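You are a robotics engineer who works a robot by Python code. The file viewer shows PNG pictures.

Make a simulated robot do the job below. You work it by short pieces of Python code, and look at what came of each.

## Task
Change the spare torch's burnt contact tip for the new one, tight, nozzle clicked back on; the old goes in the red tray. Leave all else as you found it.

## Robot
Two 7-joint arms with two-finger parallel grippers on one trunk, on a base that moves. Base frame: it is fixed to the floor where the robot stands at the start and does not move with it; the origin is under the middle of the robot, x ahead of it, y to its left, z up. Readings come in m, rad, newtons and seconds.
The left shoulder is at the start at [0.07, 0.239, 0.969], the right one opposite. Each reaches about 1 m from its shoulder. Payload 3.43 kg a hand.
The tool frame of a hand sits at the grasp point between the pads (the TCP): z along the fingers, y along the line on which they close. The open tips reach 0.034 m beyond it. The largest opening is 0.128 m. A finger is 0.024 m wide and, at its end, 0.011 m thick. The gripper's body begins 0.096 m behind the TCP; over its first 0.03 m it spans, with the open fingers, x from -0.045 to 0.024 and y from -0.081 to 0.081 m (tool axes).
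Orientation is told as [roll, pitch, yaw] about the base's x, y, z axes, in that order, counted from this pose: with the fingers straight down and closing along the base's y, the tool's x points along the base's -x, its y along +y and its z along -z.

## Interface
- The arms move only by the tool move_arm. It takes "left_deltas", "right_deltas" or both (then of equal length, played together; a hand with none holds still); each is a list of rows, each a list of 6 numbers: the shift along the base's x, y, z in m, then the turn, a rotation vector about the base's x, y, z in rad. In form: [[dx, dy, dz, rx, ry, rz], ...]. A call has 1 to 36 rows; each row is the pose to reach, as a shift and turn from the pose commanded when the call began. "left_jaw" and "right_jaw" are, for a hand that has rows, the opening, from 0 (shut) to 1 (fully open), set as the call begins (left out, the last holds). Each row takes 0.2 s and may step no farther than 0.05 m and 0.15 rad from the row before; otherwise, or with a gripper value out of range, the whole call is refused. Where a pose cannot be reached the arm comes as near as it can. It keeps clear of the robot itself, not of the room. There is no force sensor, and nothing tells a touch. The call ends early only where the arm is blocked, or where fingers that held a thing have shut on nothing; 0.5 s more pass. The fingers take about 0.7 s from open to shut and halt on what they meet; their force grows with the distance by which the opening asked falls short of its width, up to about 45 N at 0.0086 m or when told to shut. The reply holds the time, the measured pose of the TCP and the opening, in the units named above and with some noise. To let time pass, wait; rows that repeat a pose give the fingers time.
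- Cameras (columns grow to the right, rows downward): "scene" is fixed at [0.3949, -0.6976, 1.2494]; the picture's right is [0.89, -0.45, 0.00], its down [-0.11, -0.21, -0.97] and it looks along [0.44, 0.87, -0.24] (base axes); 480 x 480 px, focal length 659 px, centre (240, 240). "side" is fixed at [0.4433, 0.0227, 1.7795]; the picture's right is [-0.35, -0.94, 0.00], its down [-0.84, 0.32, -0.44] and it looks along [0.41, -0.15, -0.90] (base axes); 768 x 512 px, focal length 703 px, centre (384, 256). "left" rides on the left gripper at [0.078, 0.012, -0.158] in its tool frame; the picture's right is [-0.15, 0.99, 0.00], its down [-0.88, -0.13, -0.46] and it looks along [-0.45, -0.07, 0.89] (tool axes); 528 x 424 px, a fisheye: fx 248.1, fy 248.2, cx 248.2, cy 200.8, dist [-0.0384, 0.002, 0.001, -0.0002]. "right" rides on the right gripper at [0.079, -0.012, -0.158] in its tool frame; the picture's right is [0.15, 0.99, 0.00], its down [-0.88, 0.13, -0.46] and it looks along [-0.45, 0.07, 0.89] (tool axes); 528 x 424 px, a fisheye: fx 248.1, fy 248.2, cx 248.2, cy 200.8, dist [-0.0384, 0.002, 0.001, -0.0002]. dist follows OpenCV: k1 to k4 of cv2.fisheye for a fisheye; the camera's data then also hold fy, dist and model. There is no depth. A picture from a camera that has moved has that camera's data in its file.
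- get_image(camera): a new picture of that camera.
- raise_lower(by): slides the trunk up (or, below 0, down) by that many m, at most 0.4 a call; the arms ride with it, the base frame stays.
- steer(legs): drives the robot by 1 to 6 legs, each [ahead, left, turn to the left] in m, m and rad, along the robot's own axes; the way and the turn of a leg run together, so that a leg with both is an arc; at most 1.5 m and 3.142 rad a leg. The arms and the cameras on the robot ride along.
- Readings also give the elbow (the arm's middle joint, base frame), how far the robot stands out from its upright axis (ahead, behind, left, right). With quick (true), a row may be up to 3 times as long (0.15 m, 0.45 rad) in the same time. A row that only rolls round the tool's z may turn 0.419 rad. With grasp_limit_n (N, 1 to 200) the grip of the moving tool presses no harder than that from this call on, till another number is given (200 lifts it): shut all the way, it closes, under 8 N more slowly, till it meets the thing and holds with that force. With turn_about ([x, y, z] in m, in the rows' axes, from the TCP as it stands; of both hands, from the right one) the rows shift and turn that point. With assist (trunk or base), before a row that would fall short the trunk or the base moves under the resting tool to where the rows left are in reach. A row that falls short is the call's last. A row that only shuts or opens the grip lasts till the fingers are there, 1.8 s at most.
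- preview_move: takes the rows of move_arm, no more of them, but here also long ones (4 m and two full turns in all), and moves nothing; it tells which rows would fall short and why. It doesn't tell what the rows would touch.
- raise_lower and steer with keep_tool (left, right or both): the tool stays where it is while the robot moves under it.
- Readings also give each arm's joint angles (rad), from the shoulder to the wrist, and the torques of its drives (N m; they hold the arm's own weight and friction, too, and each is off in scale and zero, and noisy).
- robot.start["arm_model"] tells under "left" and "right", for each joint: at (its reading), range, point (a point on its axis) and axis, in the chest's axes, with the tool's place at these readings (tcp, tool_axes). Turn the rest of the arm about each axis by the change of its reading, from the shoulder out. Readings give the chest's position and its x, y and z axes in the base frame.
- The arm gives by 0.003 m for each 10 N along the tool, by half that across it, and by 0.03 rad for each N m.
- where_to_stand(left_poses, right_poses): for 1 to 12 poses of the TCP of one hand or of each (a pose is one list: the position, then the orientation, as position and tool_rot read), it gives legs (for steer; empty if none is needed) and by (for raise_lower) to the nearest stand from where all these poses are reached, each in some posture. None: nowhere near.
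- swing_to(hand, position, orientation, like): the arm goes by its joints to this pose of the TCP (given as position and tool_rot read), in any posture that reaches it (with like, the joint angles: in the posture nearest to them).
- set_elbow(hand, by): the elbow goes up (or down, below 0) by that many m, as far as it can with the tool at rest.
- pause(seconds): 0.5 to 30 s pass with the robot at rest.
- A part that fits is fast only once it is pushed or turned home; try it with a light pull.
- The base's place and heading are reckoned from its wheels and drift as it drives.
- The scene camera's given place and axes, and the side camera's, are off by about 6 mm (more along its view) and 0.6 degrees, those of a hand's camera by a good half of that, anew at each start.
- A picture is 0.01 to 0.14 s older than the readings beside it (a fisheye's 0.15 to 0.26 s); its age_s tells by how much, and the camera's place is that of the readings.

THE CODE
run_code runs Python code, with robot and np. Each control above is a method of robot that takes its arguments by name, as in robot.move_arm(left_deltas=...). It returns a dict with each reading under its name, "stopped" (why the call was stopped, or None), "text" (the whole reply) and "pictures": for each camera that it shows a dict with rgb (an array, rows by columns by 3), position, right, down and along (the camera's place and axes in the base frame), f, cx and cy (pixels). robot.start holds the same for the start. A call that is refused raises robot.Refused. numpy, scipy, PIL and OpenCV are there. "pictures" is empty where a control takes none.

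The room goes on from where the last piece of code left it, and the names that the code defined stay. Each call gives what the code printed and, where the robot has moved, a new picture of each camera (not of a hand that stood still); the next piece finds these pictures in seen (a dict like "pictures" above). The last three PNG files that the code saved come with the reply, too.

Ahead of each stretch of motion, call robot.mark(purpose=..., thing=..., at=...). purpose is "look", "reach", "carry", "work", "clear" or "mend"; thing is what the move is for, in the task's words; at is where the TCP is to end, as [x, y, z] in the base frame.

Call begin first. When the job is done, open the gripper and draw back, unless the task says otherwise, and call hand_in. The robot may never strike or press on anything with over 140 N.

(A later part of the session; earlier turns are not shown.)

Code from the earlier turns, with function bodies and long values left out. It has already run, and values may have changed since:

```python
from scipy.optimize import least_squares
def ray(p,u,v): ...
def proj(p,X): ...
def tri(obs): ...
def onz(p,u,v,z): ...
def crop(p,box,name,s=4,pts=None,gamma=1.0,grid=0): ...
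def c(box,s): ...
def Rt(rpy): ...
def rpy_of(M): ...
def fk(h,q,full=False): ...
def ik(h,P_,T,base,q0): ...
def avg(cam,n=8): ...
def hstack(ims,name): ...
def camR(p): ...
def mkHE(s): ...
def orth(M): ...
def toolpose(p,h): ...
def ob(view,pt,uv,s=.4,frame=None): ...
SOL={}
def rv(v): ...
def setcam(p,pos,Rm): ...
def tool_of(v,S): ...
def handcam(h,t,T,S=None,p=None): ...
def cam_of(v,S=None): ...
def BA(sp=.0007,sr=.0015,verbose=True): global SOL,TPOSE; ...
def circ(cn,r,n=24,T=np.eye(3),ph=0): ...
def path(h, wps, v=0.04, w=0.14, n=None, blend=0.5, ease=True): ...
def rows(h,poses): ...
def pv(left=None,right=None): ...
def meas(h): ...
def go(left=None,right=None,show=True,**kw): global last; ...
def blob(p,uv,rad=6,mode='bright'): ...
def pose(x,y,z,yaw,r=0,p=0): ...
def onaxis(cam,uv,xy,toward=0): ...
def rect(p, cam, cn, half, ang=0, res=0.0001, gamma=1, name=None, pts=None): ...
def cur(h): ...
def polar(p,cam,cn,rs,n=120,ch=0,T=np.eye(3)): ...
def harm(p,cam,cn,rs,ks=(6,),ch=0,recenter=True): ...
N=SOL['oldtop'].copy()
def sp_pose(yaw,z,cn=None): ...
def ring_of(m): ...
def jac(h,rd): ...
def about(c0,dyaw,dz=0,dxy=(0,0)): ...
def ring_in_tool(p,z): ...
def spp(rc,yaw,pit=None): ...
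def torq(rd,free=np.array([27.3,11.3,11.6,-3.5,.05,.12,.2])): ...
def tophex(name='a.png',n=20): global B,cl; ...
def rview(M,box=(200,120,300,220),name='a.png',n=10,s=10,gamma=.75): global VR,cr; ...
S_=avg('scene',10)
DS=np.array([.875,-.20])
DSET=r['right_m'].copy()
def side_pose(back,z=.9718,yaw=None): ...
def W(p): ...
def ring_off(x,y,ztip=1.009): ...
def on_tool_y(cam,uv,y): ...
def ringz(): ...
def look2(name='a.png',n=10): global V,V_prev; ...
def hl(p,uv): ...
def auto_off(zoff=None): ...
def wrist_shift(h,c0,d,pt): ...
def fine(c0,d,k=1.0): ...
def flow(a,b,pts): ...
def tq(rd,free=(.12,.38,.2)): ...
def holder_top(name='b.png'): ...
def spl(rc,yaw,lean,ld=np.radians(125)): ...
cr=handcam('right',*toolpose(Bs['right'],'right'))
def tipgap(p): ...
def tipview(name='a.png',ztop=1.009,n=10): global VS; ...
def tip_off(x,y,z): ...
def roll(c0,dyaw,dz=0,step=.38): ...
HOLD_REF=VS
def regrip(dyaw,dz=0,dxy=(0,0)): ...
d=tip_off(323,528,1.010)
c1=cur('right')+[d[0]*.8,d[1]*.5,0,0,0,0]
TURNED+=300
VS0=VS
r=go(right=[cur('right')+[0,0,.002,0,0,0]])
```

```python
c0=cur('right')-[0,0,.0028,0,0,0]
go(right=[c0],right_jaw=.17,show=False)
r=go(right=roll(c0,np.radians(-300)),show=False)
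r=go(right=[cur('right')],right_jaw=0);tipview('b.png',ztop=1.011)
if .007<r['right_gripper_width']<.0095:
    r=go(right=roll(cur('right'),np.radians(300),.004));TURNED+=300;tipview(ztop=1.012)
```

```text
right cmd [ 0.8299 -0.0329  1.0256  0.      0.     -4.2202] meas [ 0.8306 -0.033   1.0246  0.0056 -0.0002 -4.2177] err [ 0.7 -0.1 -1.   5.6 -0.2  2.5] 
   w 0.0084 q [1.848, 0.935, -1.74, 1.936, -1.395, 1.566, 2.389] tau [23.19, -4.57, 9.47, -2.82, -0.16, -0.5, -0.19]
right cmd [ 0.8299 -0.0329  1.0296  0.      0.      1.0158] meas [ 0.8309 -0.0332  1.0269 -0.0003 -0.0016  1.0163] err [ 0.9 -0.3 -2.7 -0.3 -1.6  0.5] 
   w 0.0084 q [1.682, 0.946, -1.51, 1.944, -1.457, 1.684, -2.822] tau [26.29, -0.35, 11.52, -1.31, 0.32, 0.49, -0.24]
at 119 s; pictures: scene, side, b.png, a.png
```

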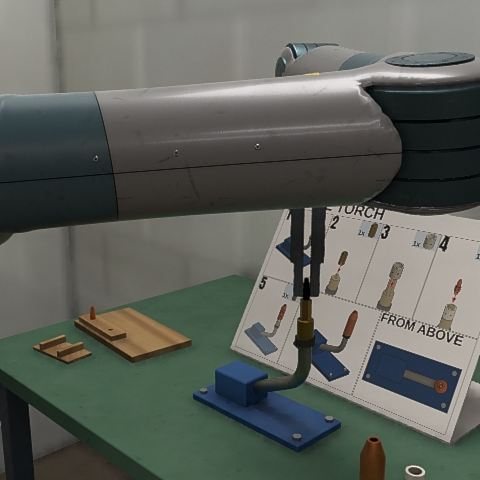

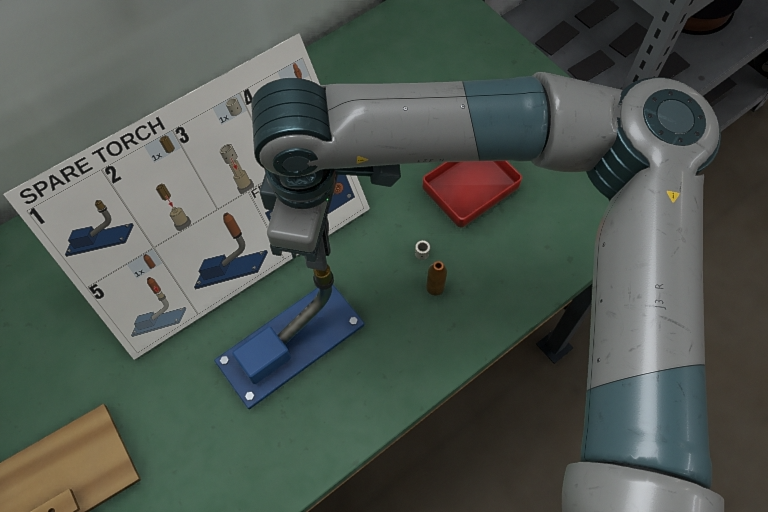

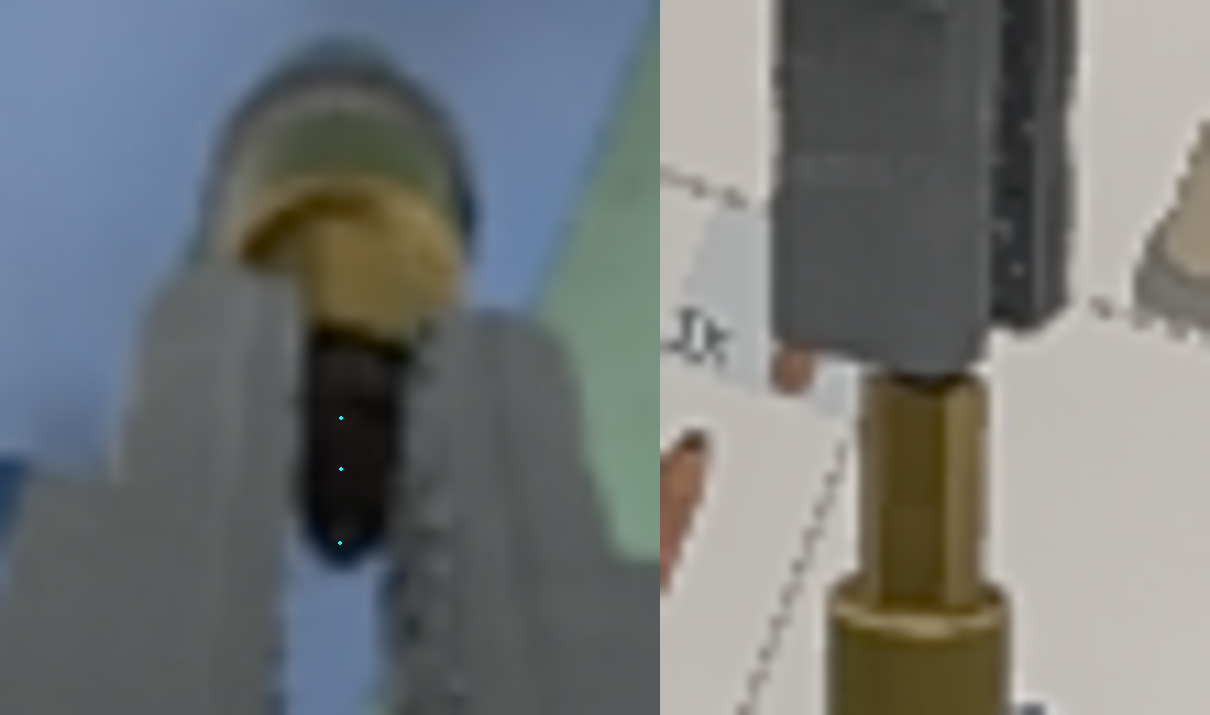

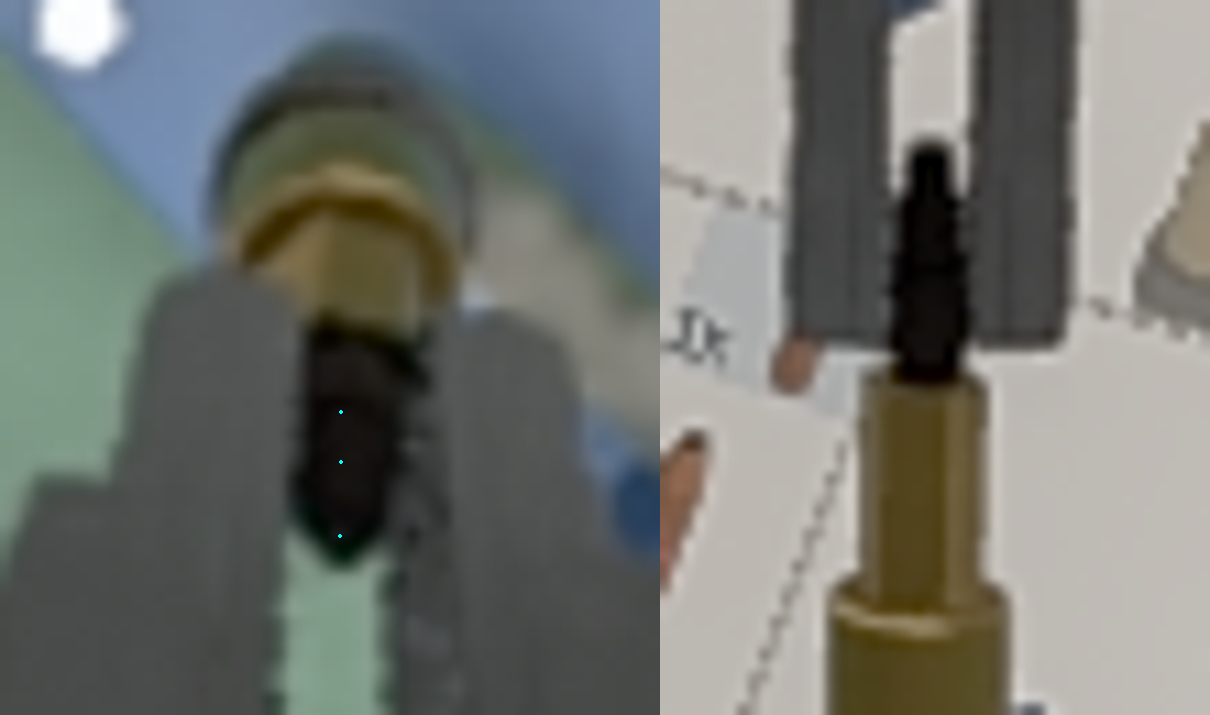

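```python
def unscrew_stroke():
    global TURNED,r
    c0=cur('right')-[0,0,.0031,0,0,0]
    go(right=[c0],right_jaw=.17,show=False)
    r=go(right=roll(c0,np.radians(-300)),show=False)
    r=go(right=[cur('right')],right_jaw=0)
    if .007<r['right_gripper_width']<.0095:
        r=go(right=roll(cur('right'),np.radians(300),.004));TURNED+=300
    tipview(ztop=1.009+TURNED/360*.001);print(TURNED)
unscrew_stroke()
```

```text
right cmd [ 0.8299 -0.0329  1.0265  0.      0.     -4.2202] meas [ 0.8311 -0.0332  1.0249  0.0001 -0.0013 -4.2168] err [ 1.1 -0.3 -1.6  0.1 -1.3  3.4] 
   w 0.009 q [1.836, 0.939, -1.719, 1.943, -1.401, 1.573, 2.395] tau [22.89, -2.99, 8.38, -1.64, 0.29, 0.07, -0.17]
right cmd [ 0.8299 -0.0329  1.0305  0.      0.      1.0158] meas [ 0.8308 -0.0319  1.026  -0.0009 -0.0053  1.02  ] err [ 0.8  1.  -4.5 -0.9 -5.3  4.3] 
   w 0.009 q [1.686, 0.946, -1.51, 1.946, -1.457, 1.681, -2.824] tau [25.14, -1.16, 10.91, -0.87, 0.72, 0.71, -0.22]
1239
at 128 s; pictures: scene, side, a.png
```

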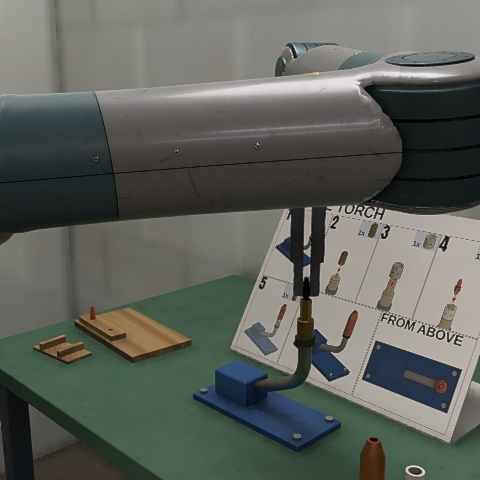

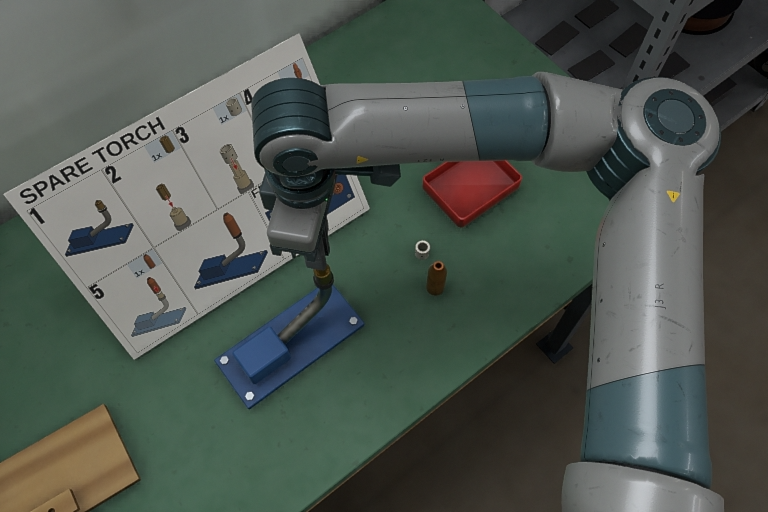

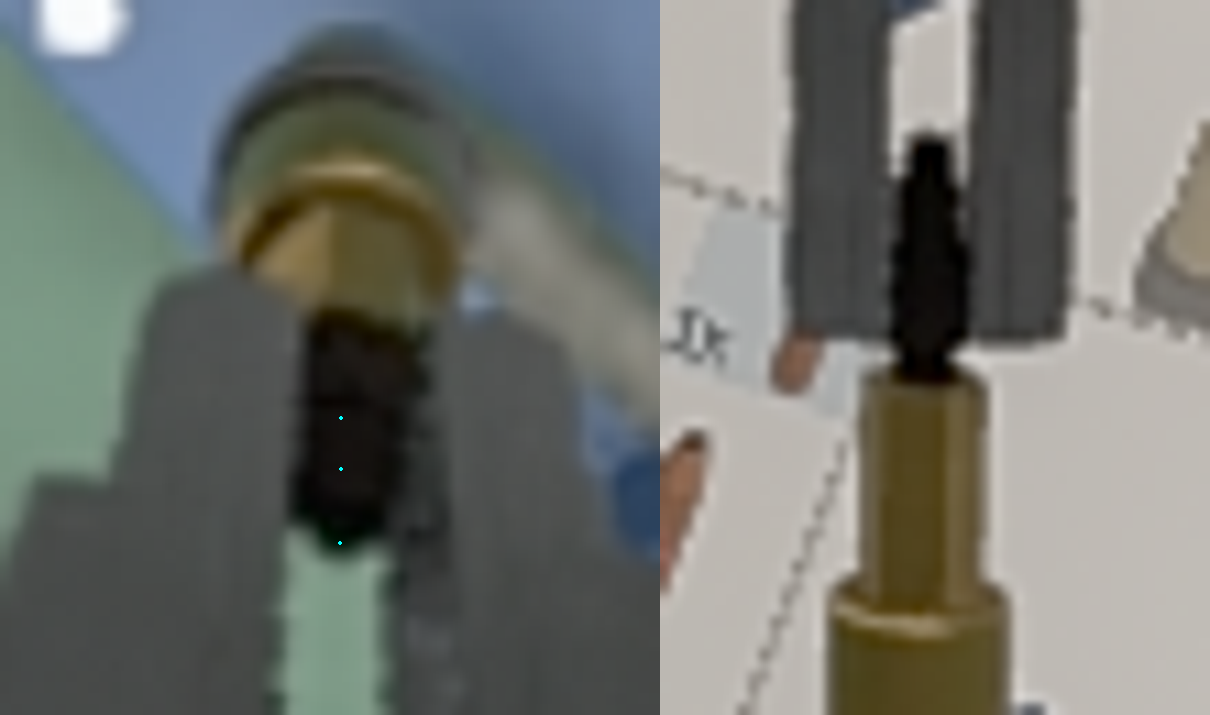

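```python
unscrew_stroke()
```

```text
right cmd [ 0.8299 -0.0329  1.0274  0.      0.     -4.2202] meas [ 0.8307 -0.0336  1.0286  0.0042 -0.0028 -4.219 ] err [ 0.8 -0.7  1.2  4.2 -2.8  1.2] 
   w 0.0085 q [1.836, 0.939, -1.717, 1.937, -1.4, 1.578, 2.393] tau [22.95, -3.99, 8.9, -2.3, 0.02, -0.32, -0.17]
right cmd [ 0.8299 -0.0329  1.0314  0.      0.      1.0158] meas [ 0.8306 -0.0334  1.0315  0.0011 -0.0012  1.017 ] err [ 0.7 -0.5  0.1  1.1 -1.2  1.2] 
   w 0.0085 q [1.684, 0.942, -1.497, 1.939, -1.45, 1.695, -2.824] tau [22.42, -1.59, 8.96, -1.58, -0.04, -0.15, -0.22]
1539
at 137 s; pictures: scene, right, side, a.png
```

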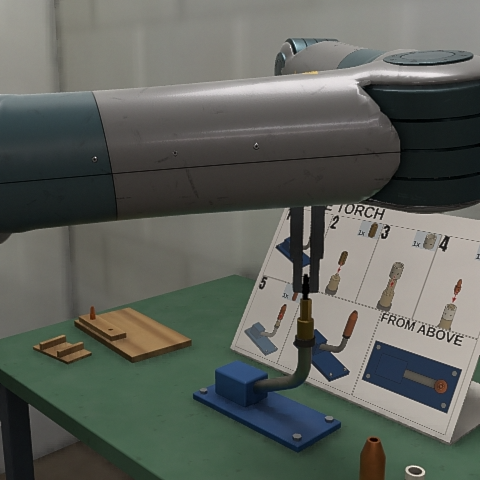

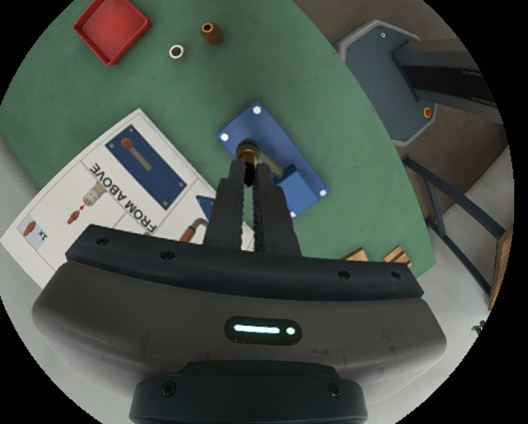

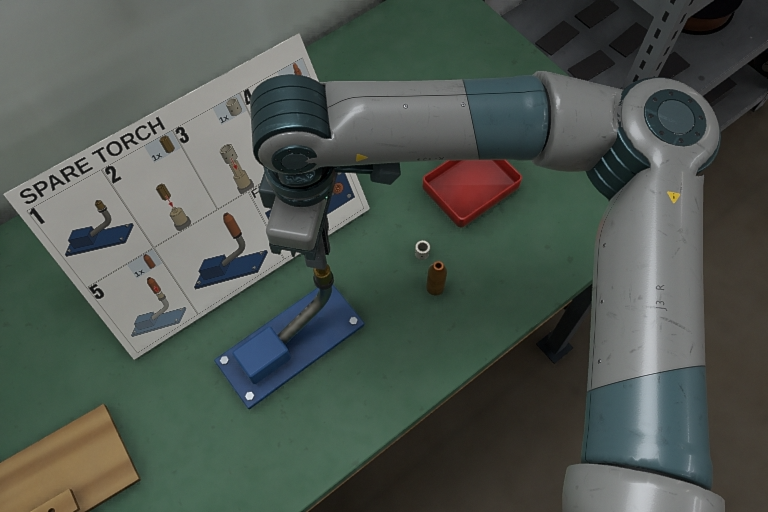

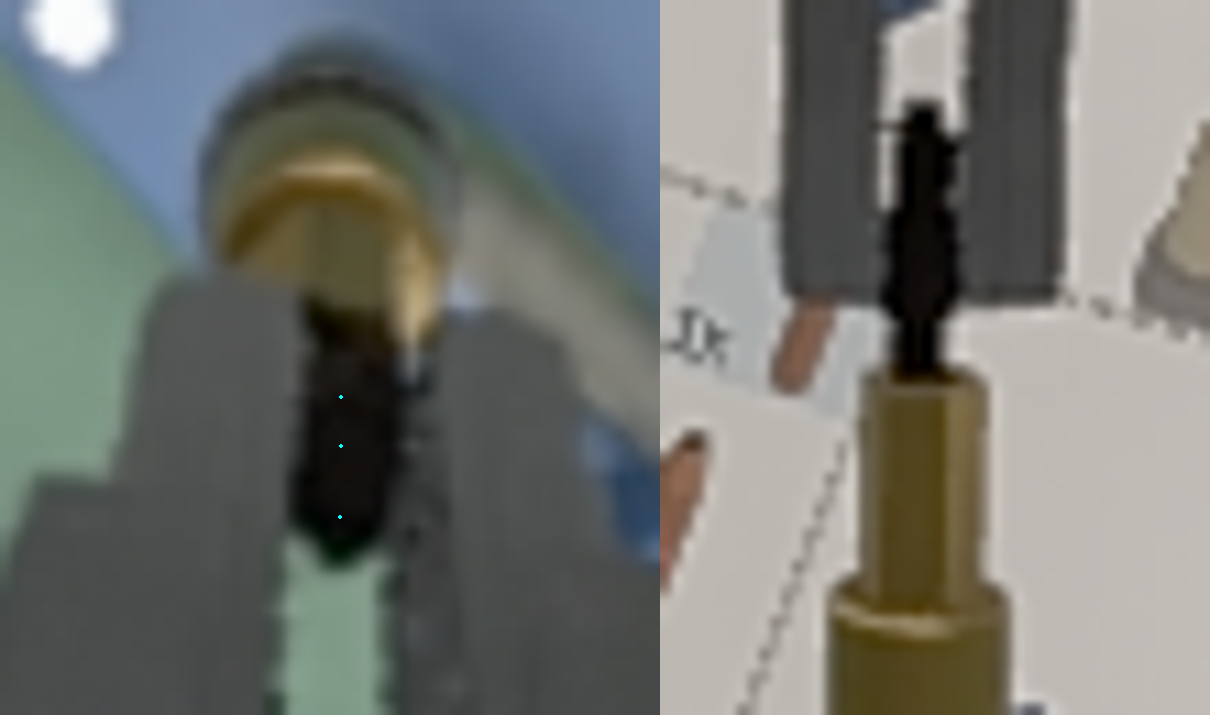

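```python
cs2=cam_of('side');TR=np.mean([onz(cs2,u,v,.826) for u,v in[(423,180),(482,140),(521,177),(461,220)]],0);print(TR)
robot.mark(purpose='carry',thing='burnt contact tip',at=[TR[0],TR[1],.852])
c0=cur('right')
r=go(right=[c0+[0,0,z,0,0,0] for z in(.004,.011,.022)]);tipview();OLD_R=VR;OLD_S=VS;OLD_m=r['right_m']
pr=path('right',[(TR[0]-.005,TR[1],1.06,0.0),(TR[0]-.005,TR[1],.866,-.1)],v=.04,blend=.6);pv(right=pr)
r=go(right=pr)
rview(None,(150,80,350,260),'b.png',s=5)
```

```text
[ 0.9591 -0.316   0.826 ]
right cmd [ 0.8299 -0.0329  1.0534  0.      0.      1.0158] meas [ 0.8319 -0.0332  1.052   0.0013  0.0018  1.0168] err [ 2.  -0.3 -1.4  1.3  1.8  1. ] 
   w 0.0085 q [1.712, 0.935, -1.48, 1.922, -1.422, 1.73, -2.826] tau [23.18, -2.34, 8.77, -2.31, 0.06, -0.02, -0.19]
every row is in reach
right cmd [ 0.9541 -0.316   0.866   0.      0.     -0.1   ] meas [ 0.9546 -0.3148  0.867   0.0035  0.0037 -0.0941] err [0.5 1.2 1.  3.5 3.7 5.9] 
   w 0.0085 q [1.424, 1.216, -1.593, 1.375, -1.587, 1.4, -2.559] tau [19.77, 3.51, 8.61, -0.82, 0.02, -0.03, -0.18]
at 141 s; pictures: scene, right, side, a.png, b.png
```

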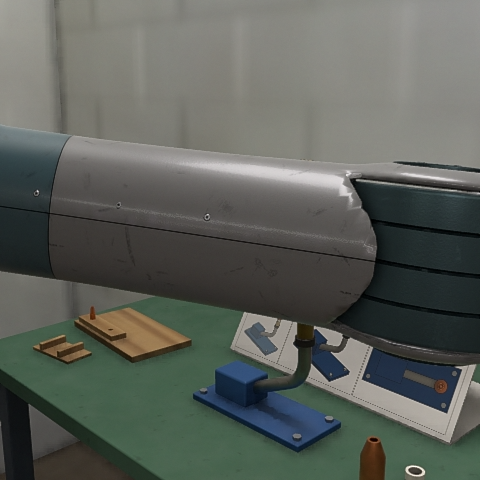

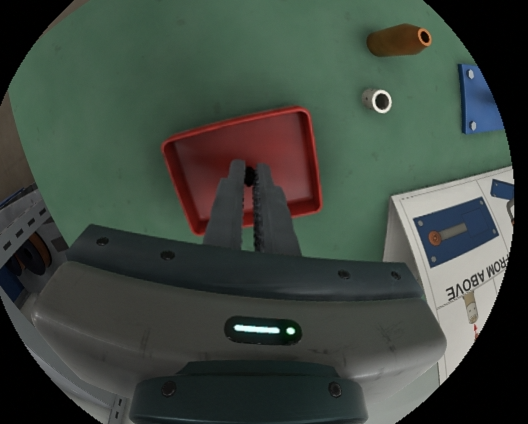

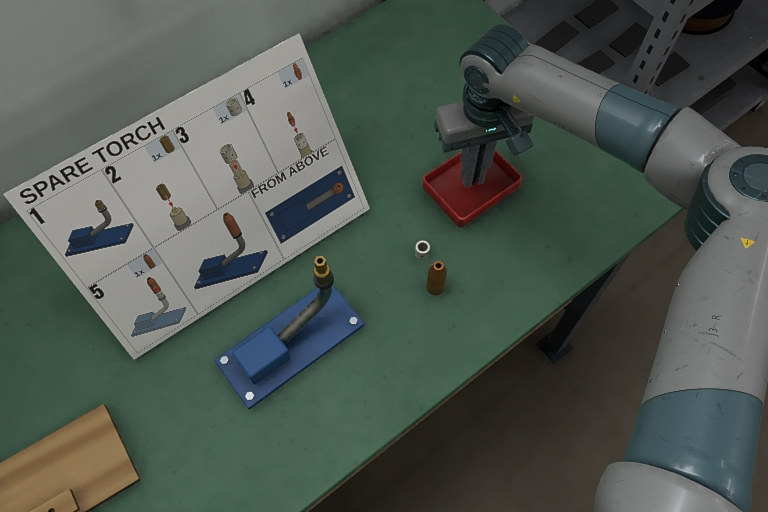

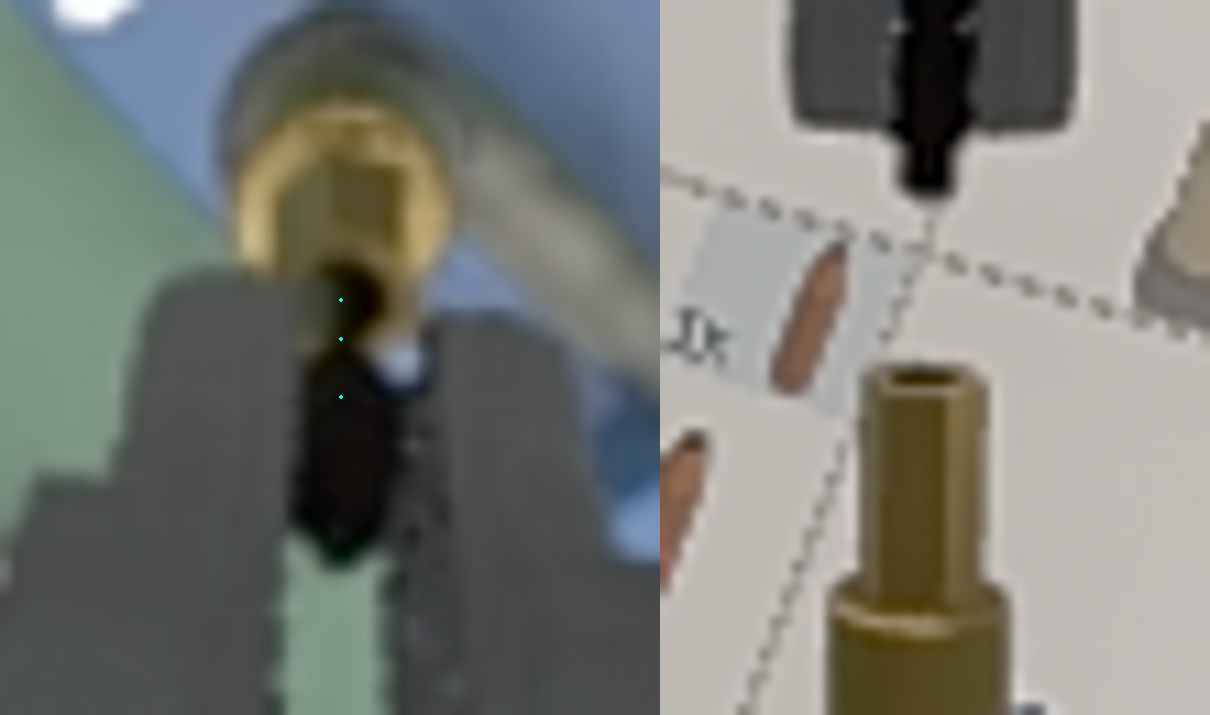

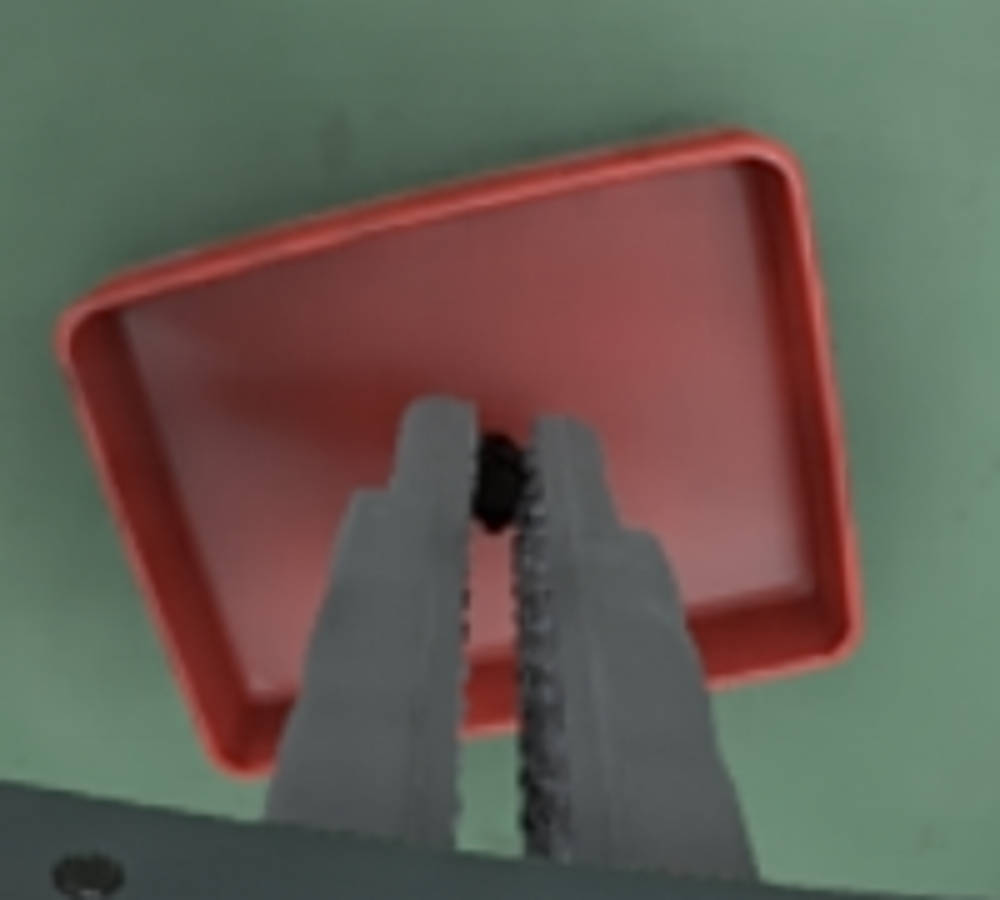

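```python
print('stud end',onaxis(cam_of('scene'),(282+266/11,265+199/11),OLD_m,.003)[2]-OLD_m[2])
crop(VR,(355,15,445,125),'c.png',8,gamma=.8)
Bd={k:avg(k,10) for k in['scene','side']}
uvr=blob(VR,(382.5,101),7,'dark');uvs=blob(Bd['scene'],(415,470.5),5,'dark');uvd=blob(Bd['side'],(422.5,247),6,'dark')
DP,e=tri([(cr,*uvr),(cam_of('scene'),*uvs),(cam_of('side'),*uvd)]);print(DP,e,DSET)
r=go(right=[cur('right')-[0,0,z,0,0,0] for z in(.008,.014,.0165)])
r=go(right=[cur('right')],right_jaw=.3)
robot.mark(purpose='reach',thing='gas diffuser',at=[*DS,.842])
c0=cur('right')
r=go(right=path('right',[(c0[0],c0[1],.915,-.1),(DS[0],DS[1],.915,.35),(DS[0],DS[1],.8425,.35)],v=.03))
m=r['right_m'];rview(np.vstack([circ([*m[:2],.8262],.0107),circ([*m[:2],.8012],.0107)]))
crop(avg('side',8),(400,120,550,310),'b.png',5,gamma=.7)
```

```text
stud end -0.04553602955424796
[ 0.876  -0.1984  0.8215] [array([0.3, 0.3]), array([0.1, 0.1]), array([0.1, 0.1])] [ 0.876  -0.1992  0.8413 -0.0025 -0.0003 -1.9   ]
right cmd [ 0.9541 -0.316   0.8495  0.      0.     -0.1   ] meas [ 0.9536 -0.3162  0.8492 -0.0011  0.0038 -0.0947] err [-0.4 -0.2 -0.3 -1.1  3.8  5.3] 
   w 0.0085 q [1.408, 1.21, -1.625, 1.368, -1.583, 1.356, -2.559] tau [19.13, 3.91, 8.74, -0.64, -0.02, -0.15, -0.19]
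right cmd [ 0.9541 -0.316   0.8495  0.      0.     -0.1   ] meas [ 0.9545 -0.3145  0.8491  0.0035  0.005  -0.1037] err [ 0.4  1.5 -0.4  3.5  5.  -3.7] 
   w 0.0386 q [1.408, 1.21, -1.625, 1.365, -1.583, 1.356, -2.553] tau [19.06, 3.07, 8.64, -1.3, 0.06, 0.0, -0.14]
right cmd [ 0.875  -0.2     0.8425  0.      0.      0.35  ] meas [ 0.8737 -0.2009  0.8414 -0.0041  0.0047  0.3526] err [-1.3 -0.9 -1.1 -4.1  4.7  2.6] 
   w 0.0386 q [1.388, 1.208, -1.635, 1.778, -1.688, 1.356, -2.581] tau [18.05, 3.46, 8.7, -0.49, -0.01, -0.17, -0.18]
at 146 s; pictures: scene, right, side, c.png, a.png, b.png
```

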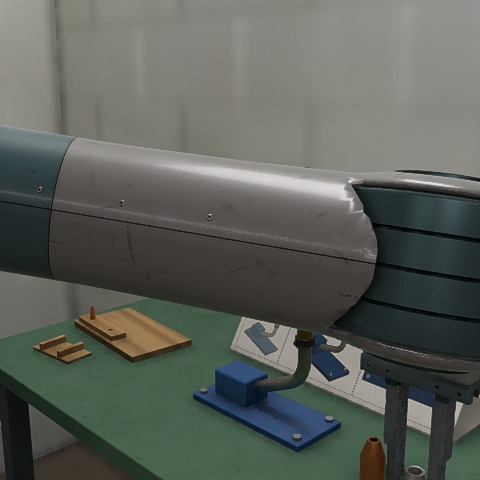

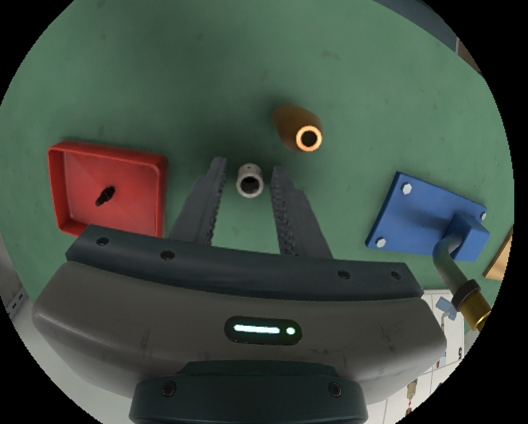

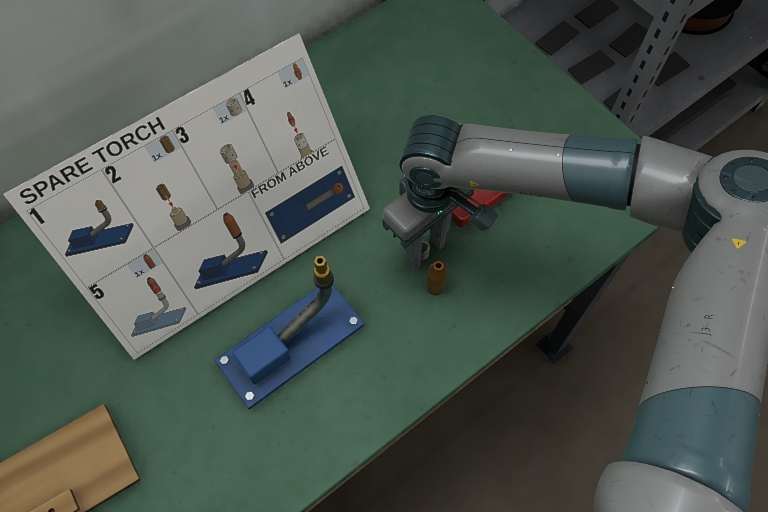

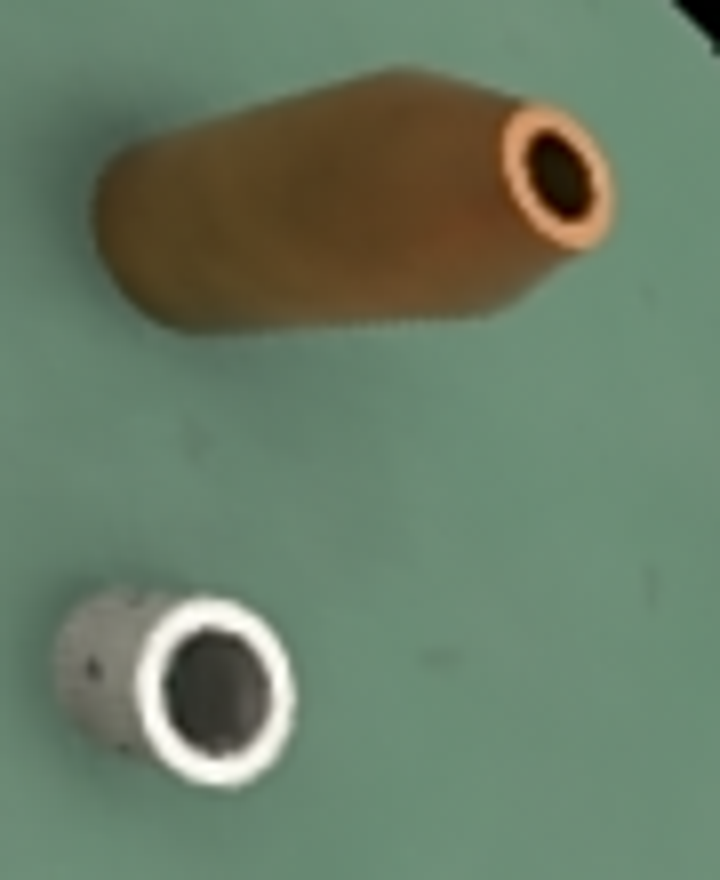

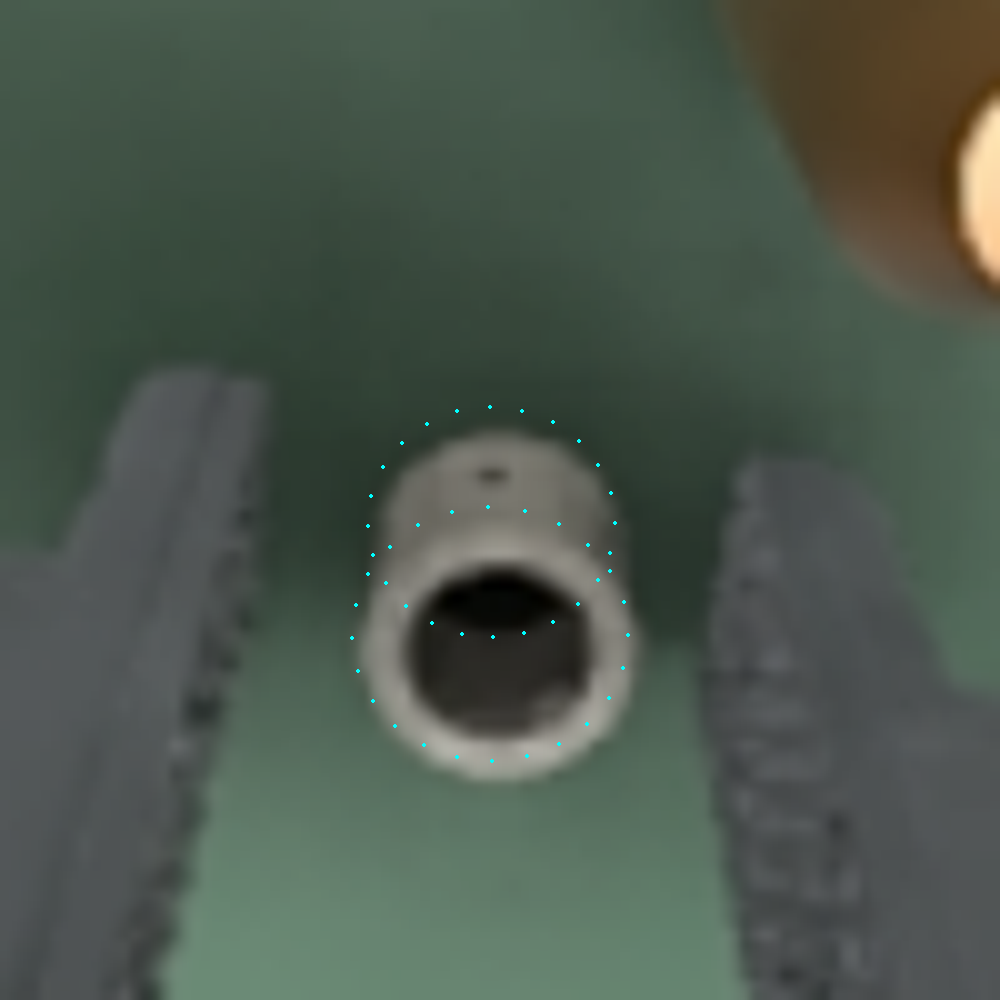

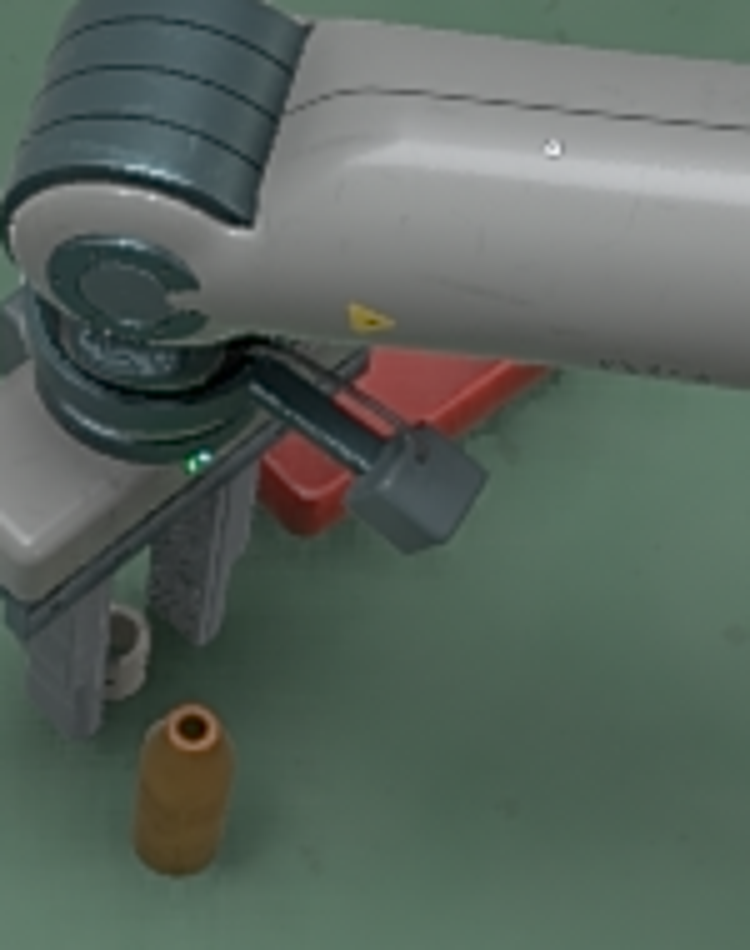

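```python
r=go(right=[cur('right')+[.0015,.0013,0,0,-.002,0]],right_jaw=0,grasp_limit_n=20)
GD=r['right_m'].copy();RD=avg('right',10)
robot.mark(purpose='carry',thing='gas diffuser',at=[N[0],N[1],.999])
NC=np.array([.8298,-.0331]);c0=cur('right')
r=go(right=path('right',[(c0[0],c0[1],1.065,.55,0,0),(*NC,1.065,1.0),(*NC,1.029,1.0)],v=.04))
def difview(name='a.png'):
    global VS
    VS=avg('scene',12);a=rview(None,(218,130,278,195),None,12,11,.7)
    hstack([a,crop(VS,(282,265,332,330),None,11,gamma=.65),crop(avg('side',12),(302,228,337,293),None,11,gamma=.65)],name)
difview()
```

```text
right cmd [ 0.8765 -0.1987  0.8425  0.     -0.002   0.35  ] meas [ 0.8758 -0.2002  0.8406  0.0024  0.0007  0.3505] err [-0.7 -1.5 -1.9  2.4  2.7  0.5] 
   w 0.0201 q [1.384, 1.206, -1.632, 1.773, -1.684, 1.353, -2.585] tau [18.22, 3.76, 9.08, -0.03, -0.03, -0.05, -0.17]
right cmd [ 0.8298 -0.0331  1.029   0.      0.      1.    ] meas [ 0.8309 -0.0334  1.0292 -0.0021 -0.0006  0.9958] err [ 1.1 -0.3  0.2 -2.1 -0.6 -4.2] 
   w 0.0201 q [1.684, 0.942, -1.51, 1.941, -1.457, 1.686, -2.803] tau [22.89, -1.09, 9.15, -1.52, 0.01, 0.02, -0.26]
at 151 s; pictures: scene, right, side, a.png
```

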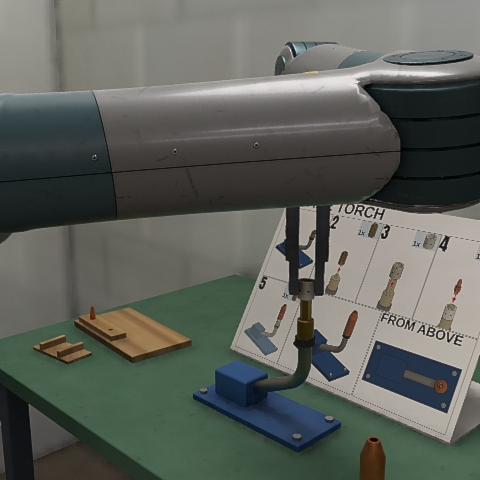

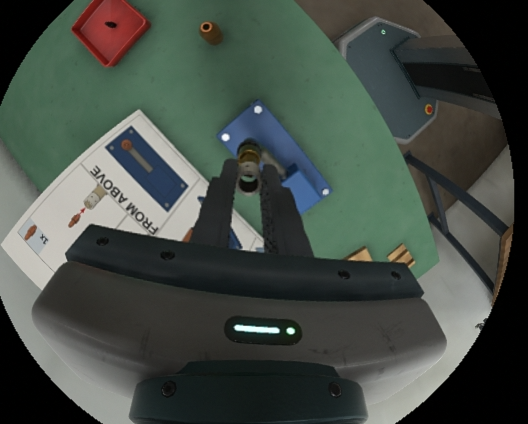

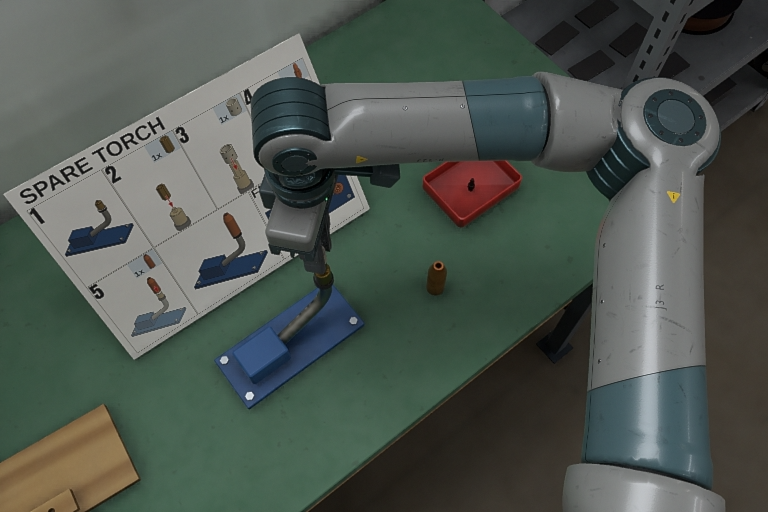

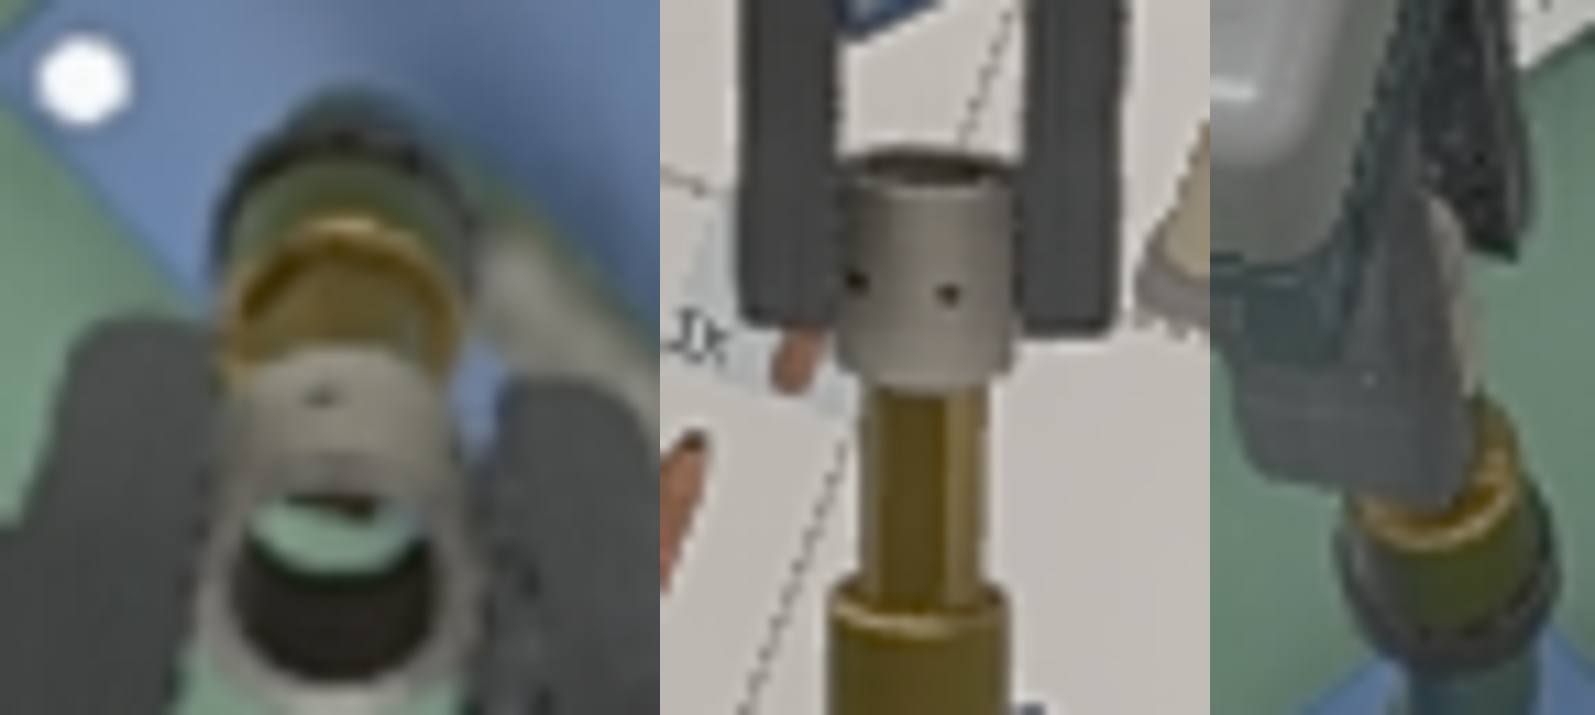

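```python
def refine_right(p,extra=()):
    t,T=toolpose(p,'right');c_=handcam('right',t,T);obs=[]
    for k in('boltFR','boltBR','boltFL','boltBL'):
        uv=proj(c_,SOL[k]);u,v=uv.astype(int)
        if p['rgb'][v,u].min()>150:
            b=blob(p,uv,7 if k[-1]=='R' else 6)
            if np.linalg.norm(b-uv)<2.5:obs.append((SOL[k],b,.25))
    obs+=list(extra)
    s=least_squares(lambda x:np.r_[np.concatenate([(proj(handcam('right',t+x[:3],rv(x[3:])@T),X)-uv)/sg for X,uv,sg in obs]),x[:3]/.001,x[3:]/.002],np.zeros(6),x_scale=.001)
    print('refine',len(obs),(s.x*1000).round(2),s.fun[:-6].round(1));t=t+s.x[:3];T=rv(s.x[3:])@T
    return t,T,handcam('right',t,T)
t,T,cr2=refine_right(VR)
cs=cam_of('scene')
X,e=tri([(cr2,218+335.5/11,130+588/11),(cs,282+270/11,265+167/11)]);print(X,e,N, 'holder top',onaxis(cs,(282+263/11,265+377/11),N))
M=np.vstack([circ(X,.0107),circ(X,.0078),circ(X-[0,0,.024],.0107),circ([*N[:2],.958],.0107),circ([*N[:2],.9344],.0132),circ([*N[:2],.985],.0075,6,ph=np.radians(20))])
hstack([crop(VR,(225,130,272,200),None,14,proj(cr2,M),.7),crop(VS,(285,270,330,340),None,14,proj(cs,M),.7)],'a.png')
```

```text
refine 3 [-0.18  0.35 -0.86 -0.18 -0.07 -0.62] [ 0.3  0.3  0.5 -0.1 -0.8 -0.3]
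[ 0.8317 -0.0315  1.0089] [array([0.2, 0. ]), array([ 0.2, -0. ])] [ 0.8303 -0.0333  1.0089] holder top [ 0.8301 -0.0332  0.9844]
at 151 s; pictures: a.png
```

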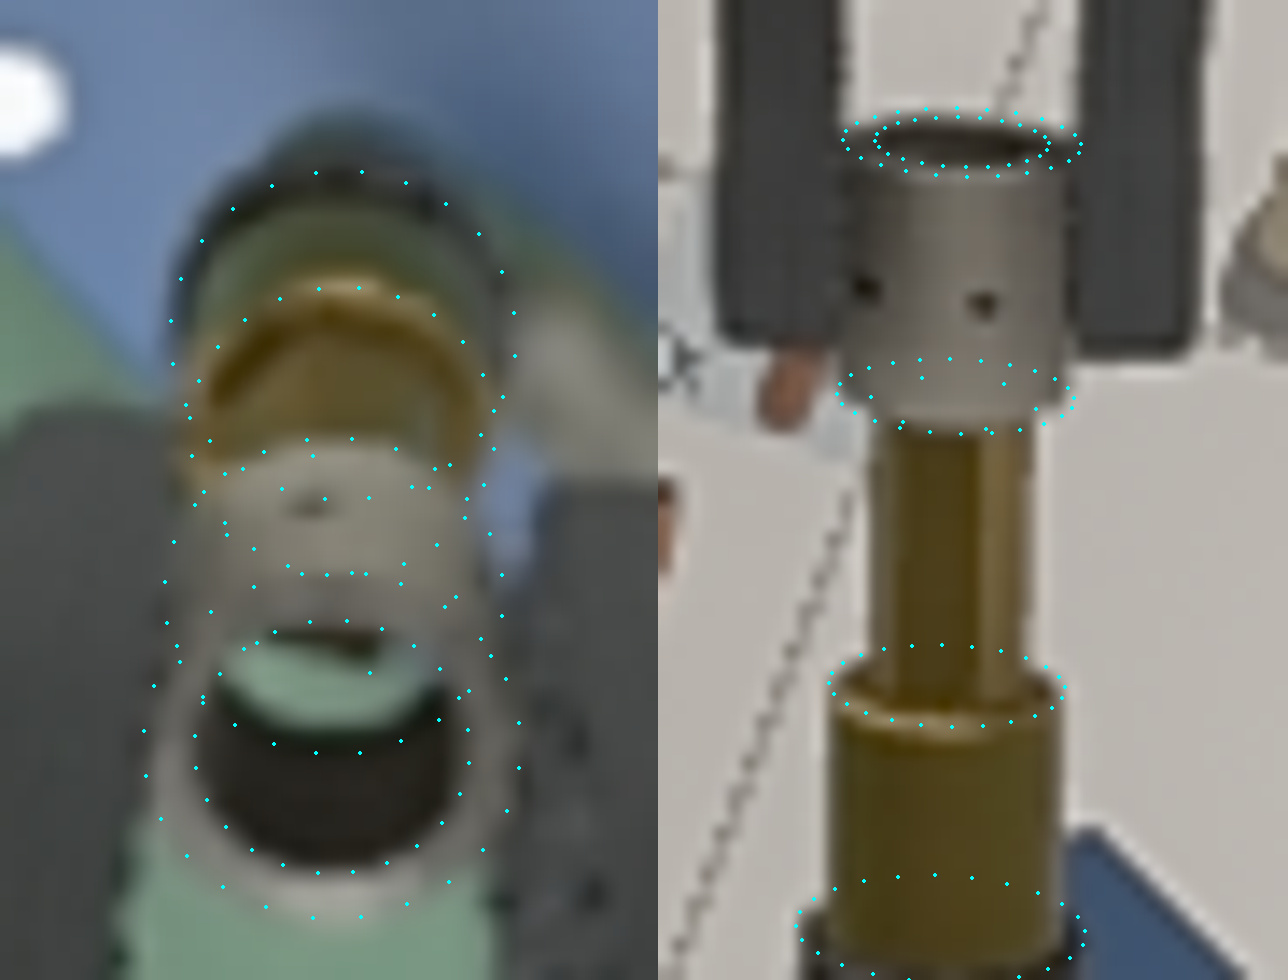

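```python
DT=T.T@(X-t);print(DT)
r=go(right=[cur('right')+[-.0008,-.0011,0,0,0,0],cur('right')+[-.0015,-.0021,0,0,0,0]])
def difcheck():
    global t,T
    difview('b.png');t,T,cr2=refine_right(VR)
    X,e=tri([(cr2,218+335.5/11,130+588/11),(cs,*blob(VS,proj(cs,t+T@DT),4,'dark'))]);X=t+T@DT;print('dif',X,'off',((N-X)[:2]*1000).round(2))
    M=np.vstack([circ(X,.0078),circ(X-[0,0,.024],.0107),circ([*N[:2],.957],.0107),circ([*N[:2],.9844],.0075,6,ph=np.radians(20))])
    hstack([crop(VR,(225,130,272,200),None,14,proj(cr2,M),.7),crop(VS,(285,270,330,340),None,14,proj(cs,M),.7)],'a.png')
difcheck()
```

```text
[-0.0018  0.0001  0.0194]
right cmd [ 0.8283 -0.0352  1.029   0.      0.      1.    ] meas [ 0.8293 -0.0367  1.0293 -0.0039 -0.0007  0.9948] err [ 1.  -1.5  0.3 -3.9 -0.7 -5.2] 
   w 0.0201 q [1.684, 0.949, -1.508, 1.946, -1.457, 1.688, -2.803] tau [23.11, -1.25, 9.15, -1.75, 0.07, -0.09, -0.23]
refine 3 [ 0.16  1.99 -0.66  1.1  -0.44  0.22] [ 0.2  0.9  0.5  0.3 -0.5 -0.7]
dif [ 0.8304 -0.0332  1.0092] off [-0.15 -0.1 ]
at 151 s; pictures: scene, side, b.png, a.png
```

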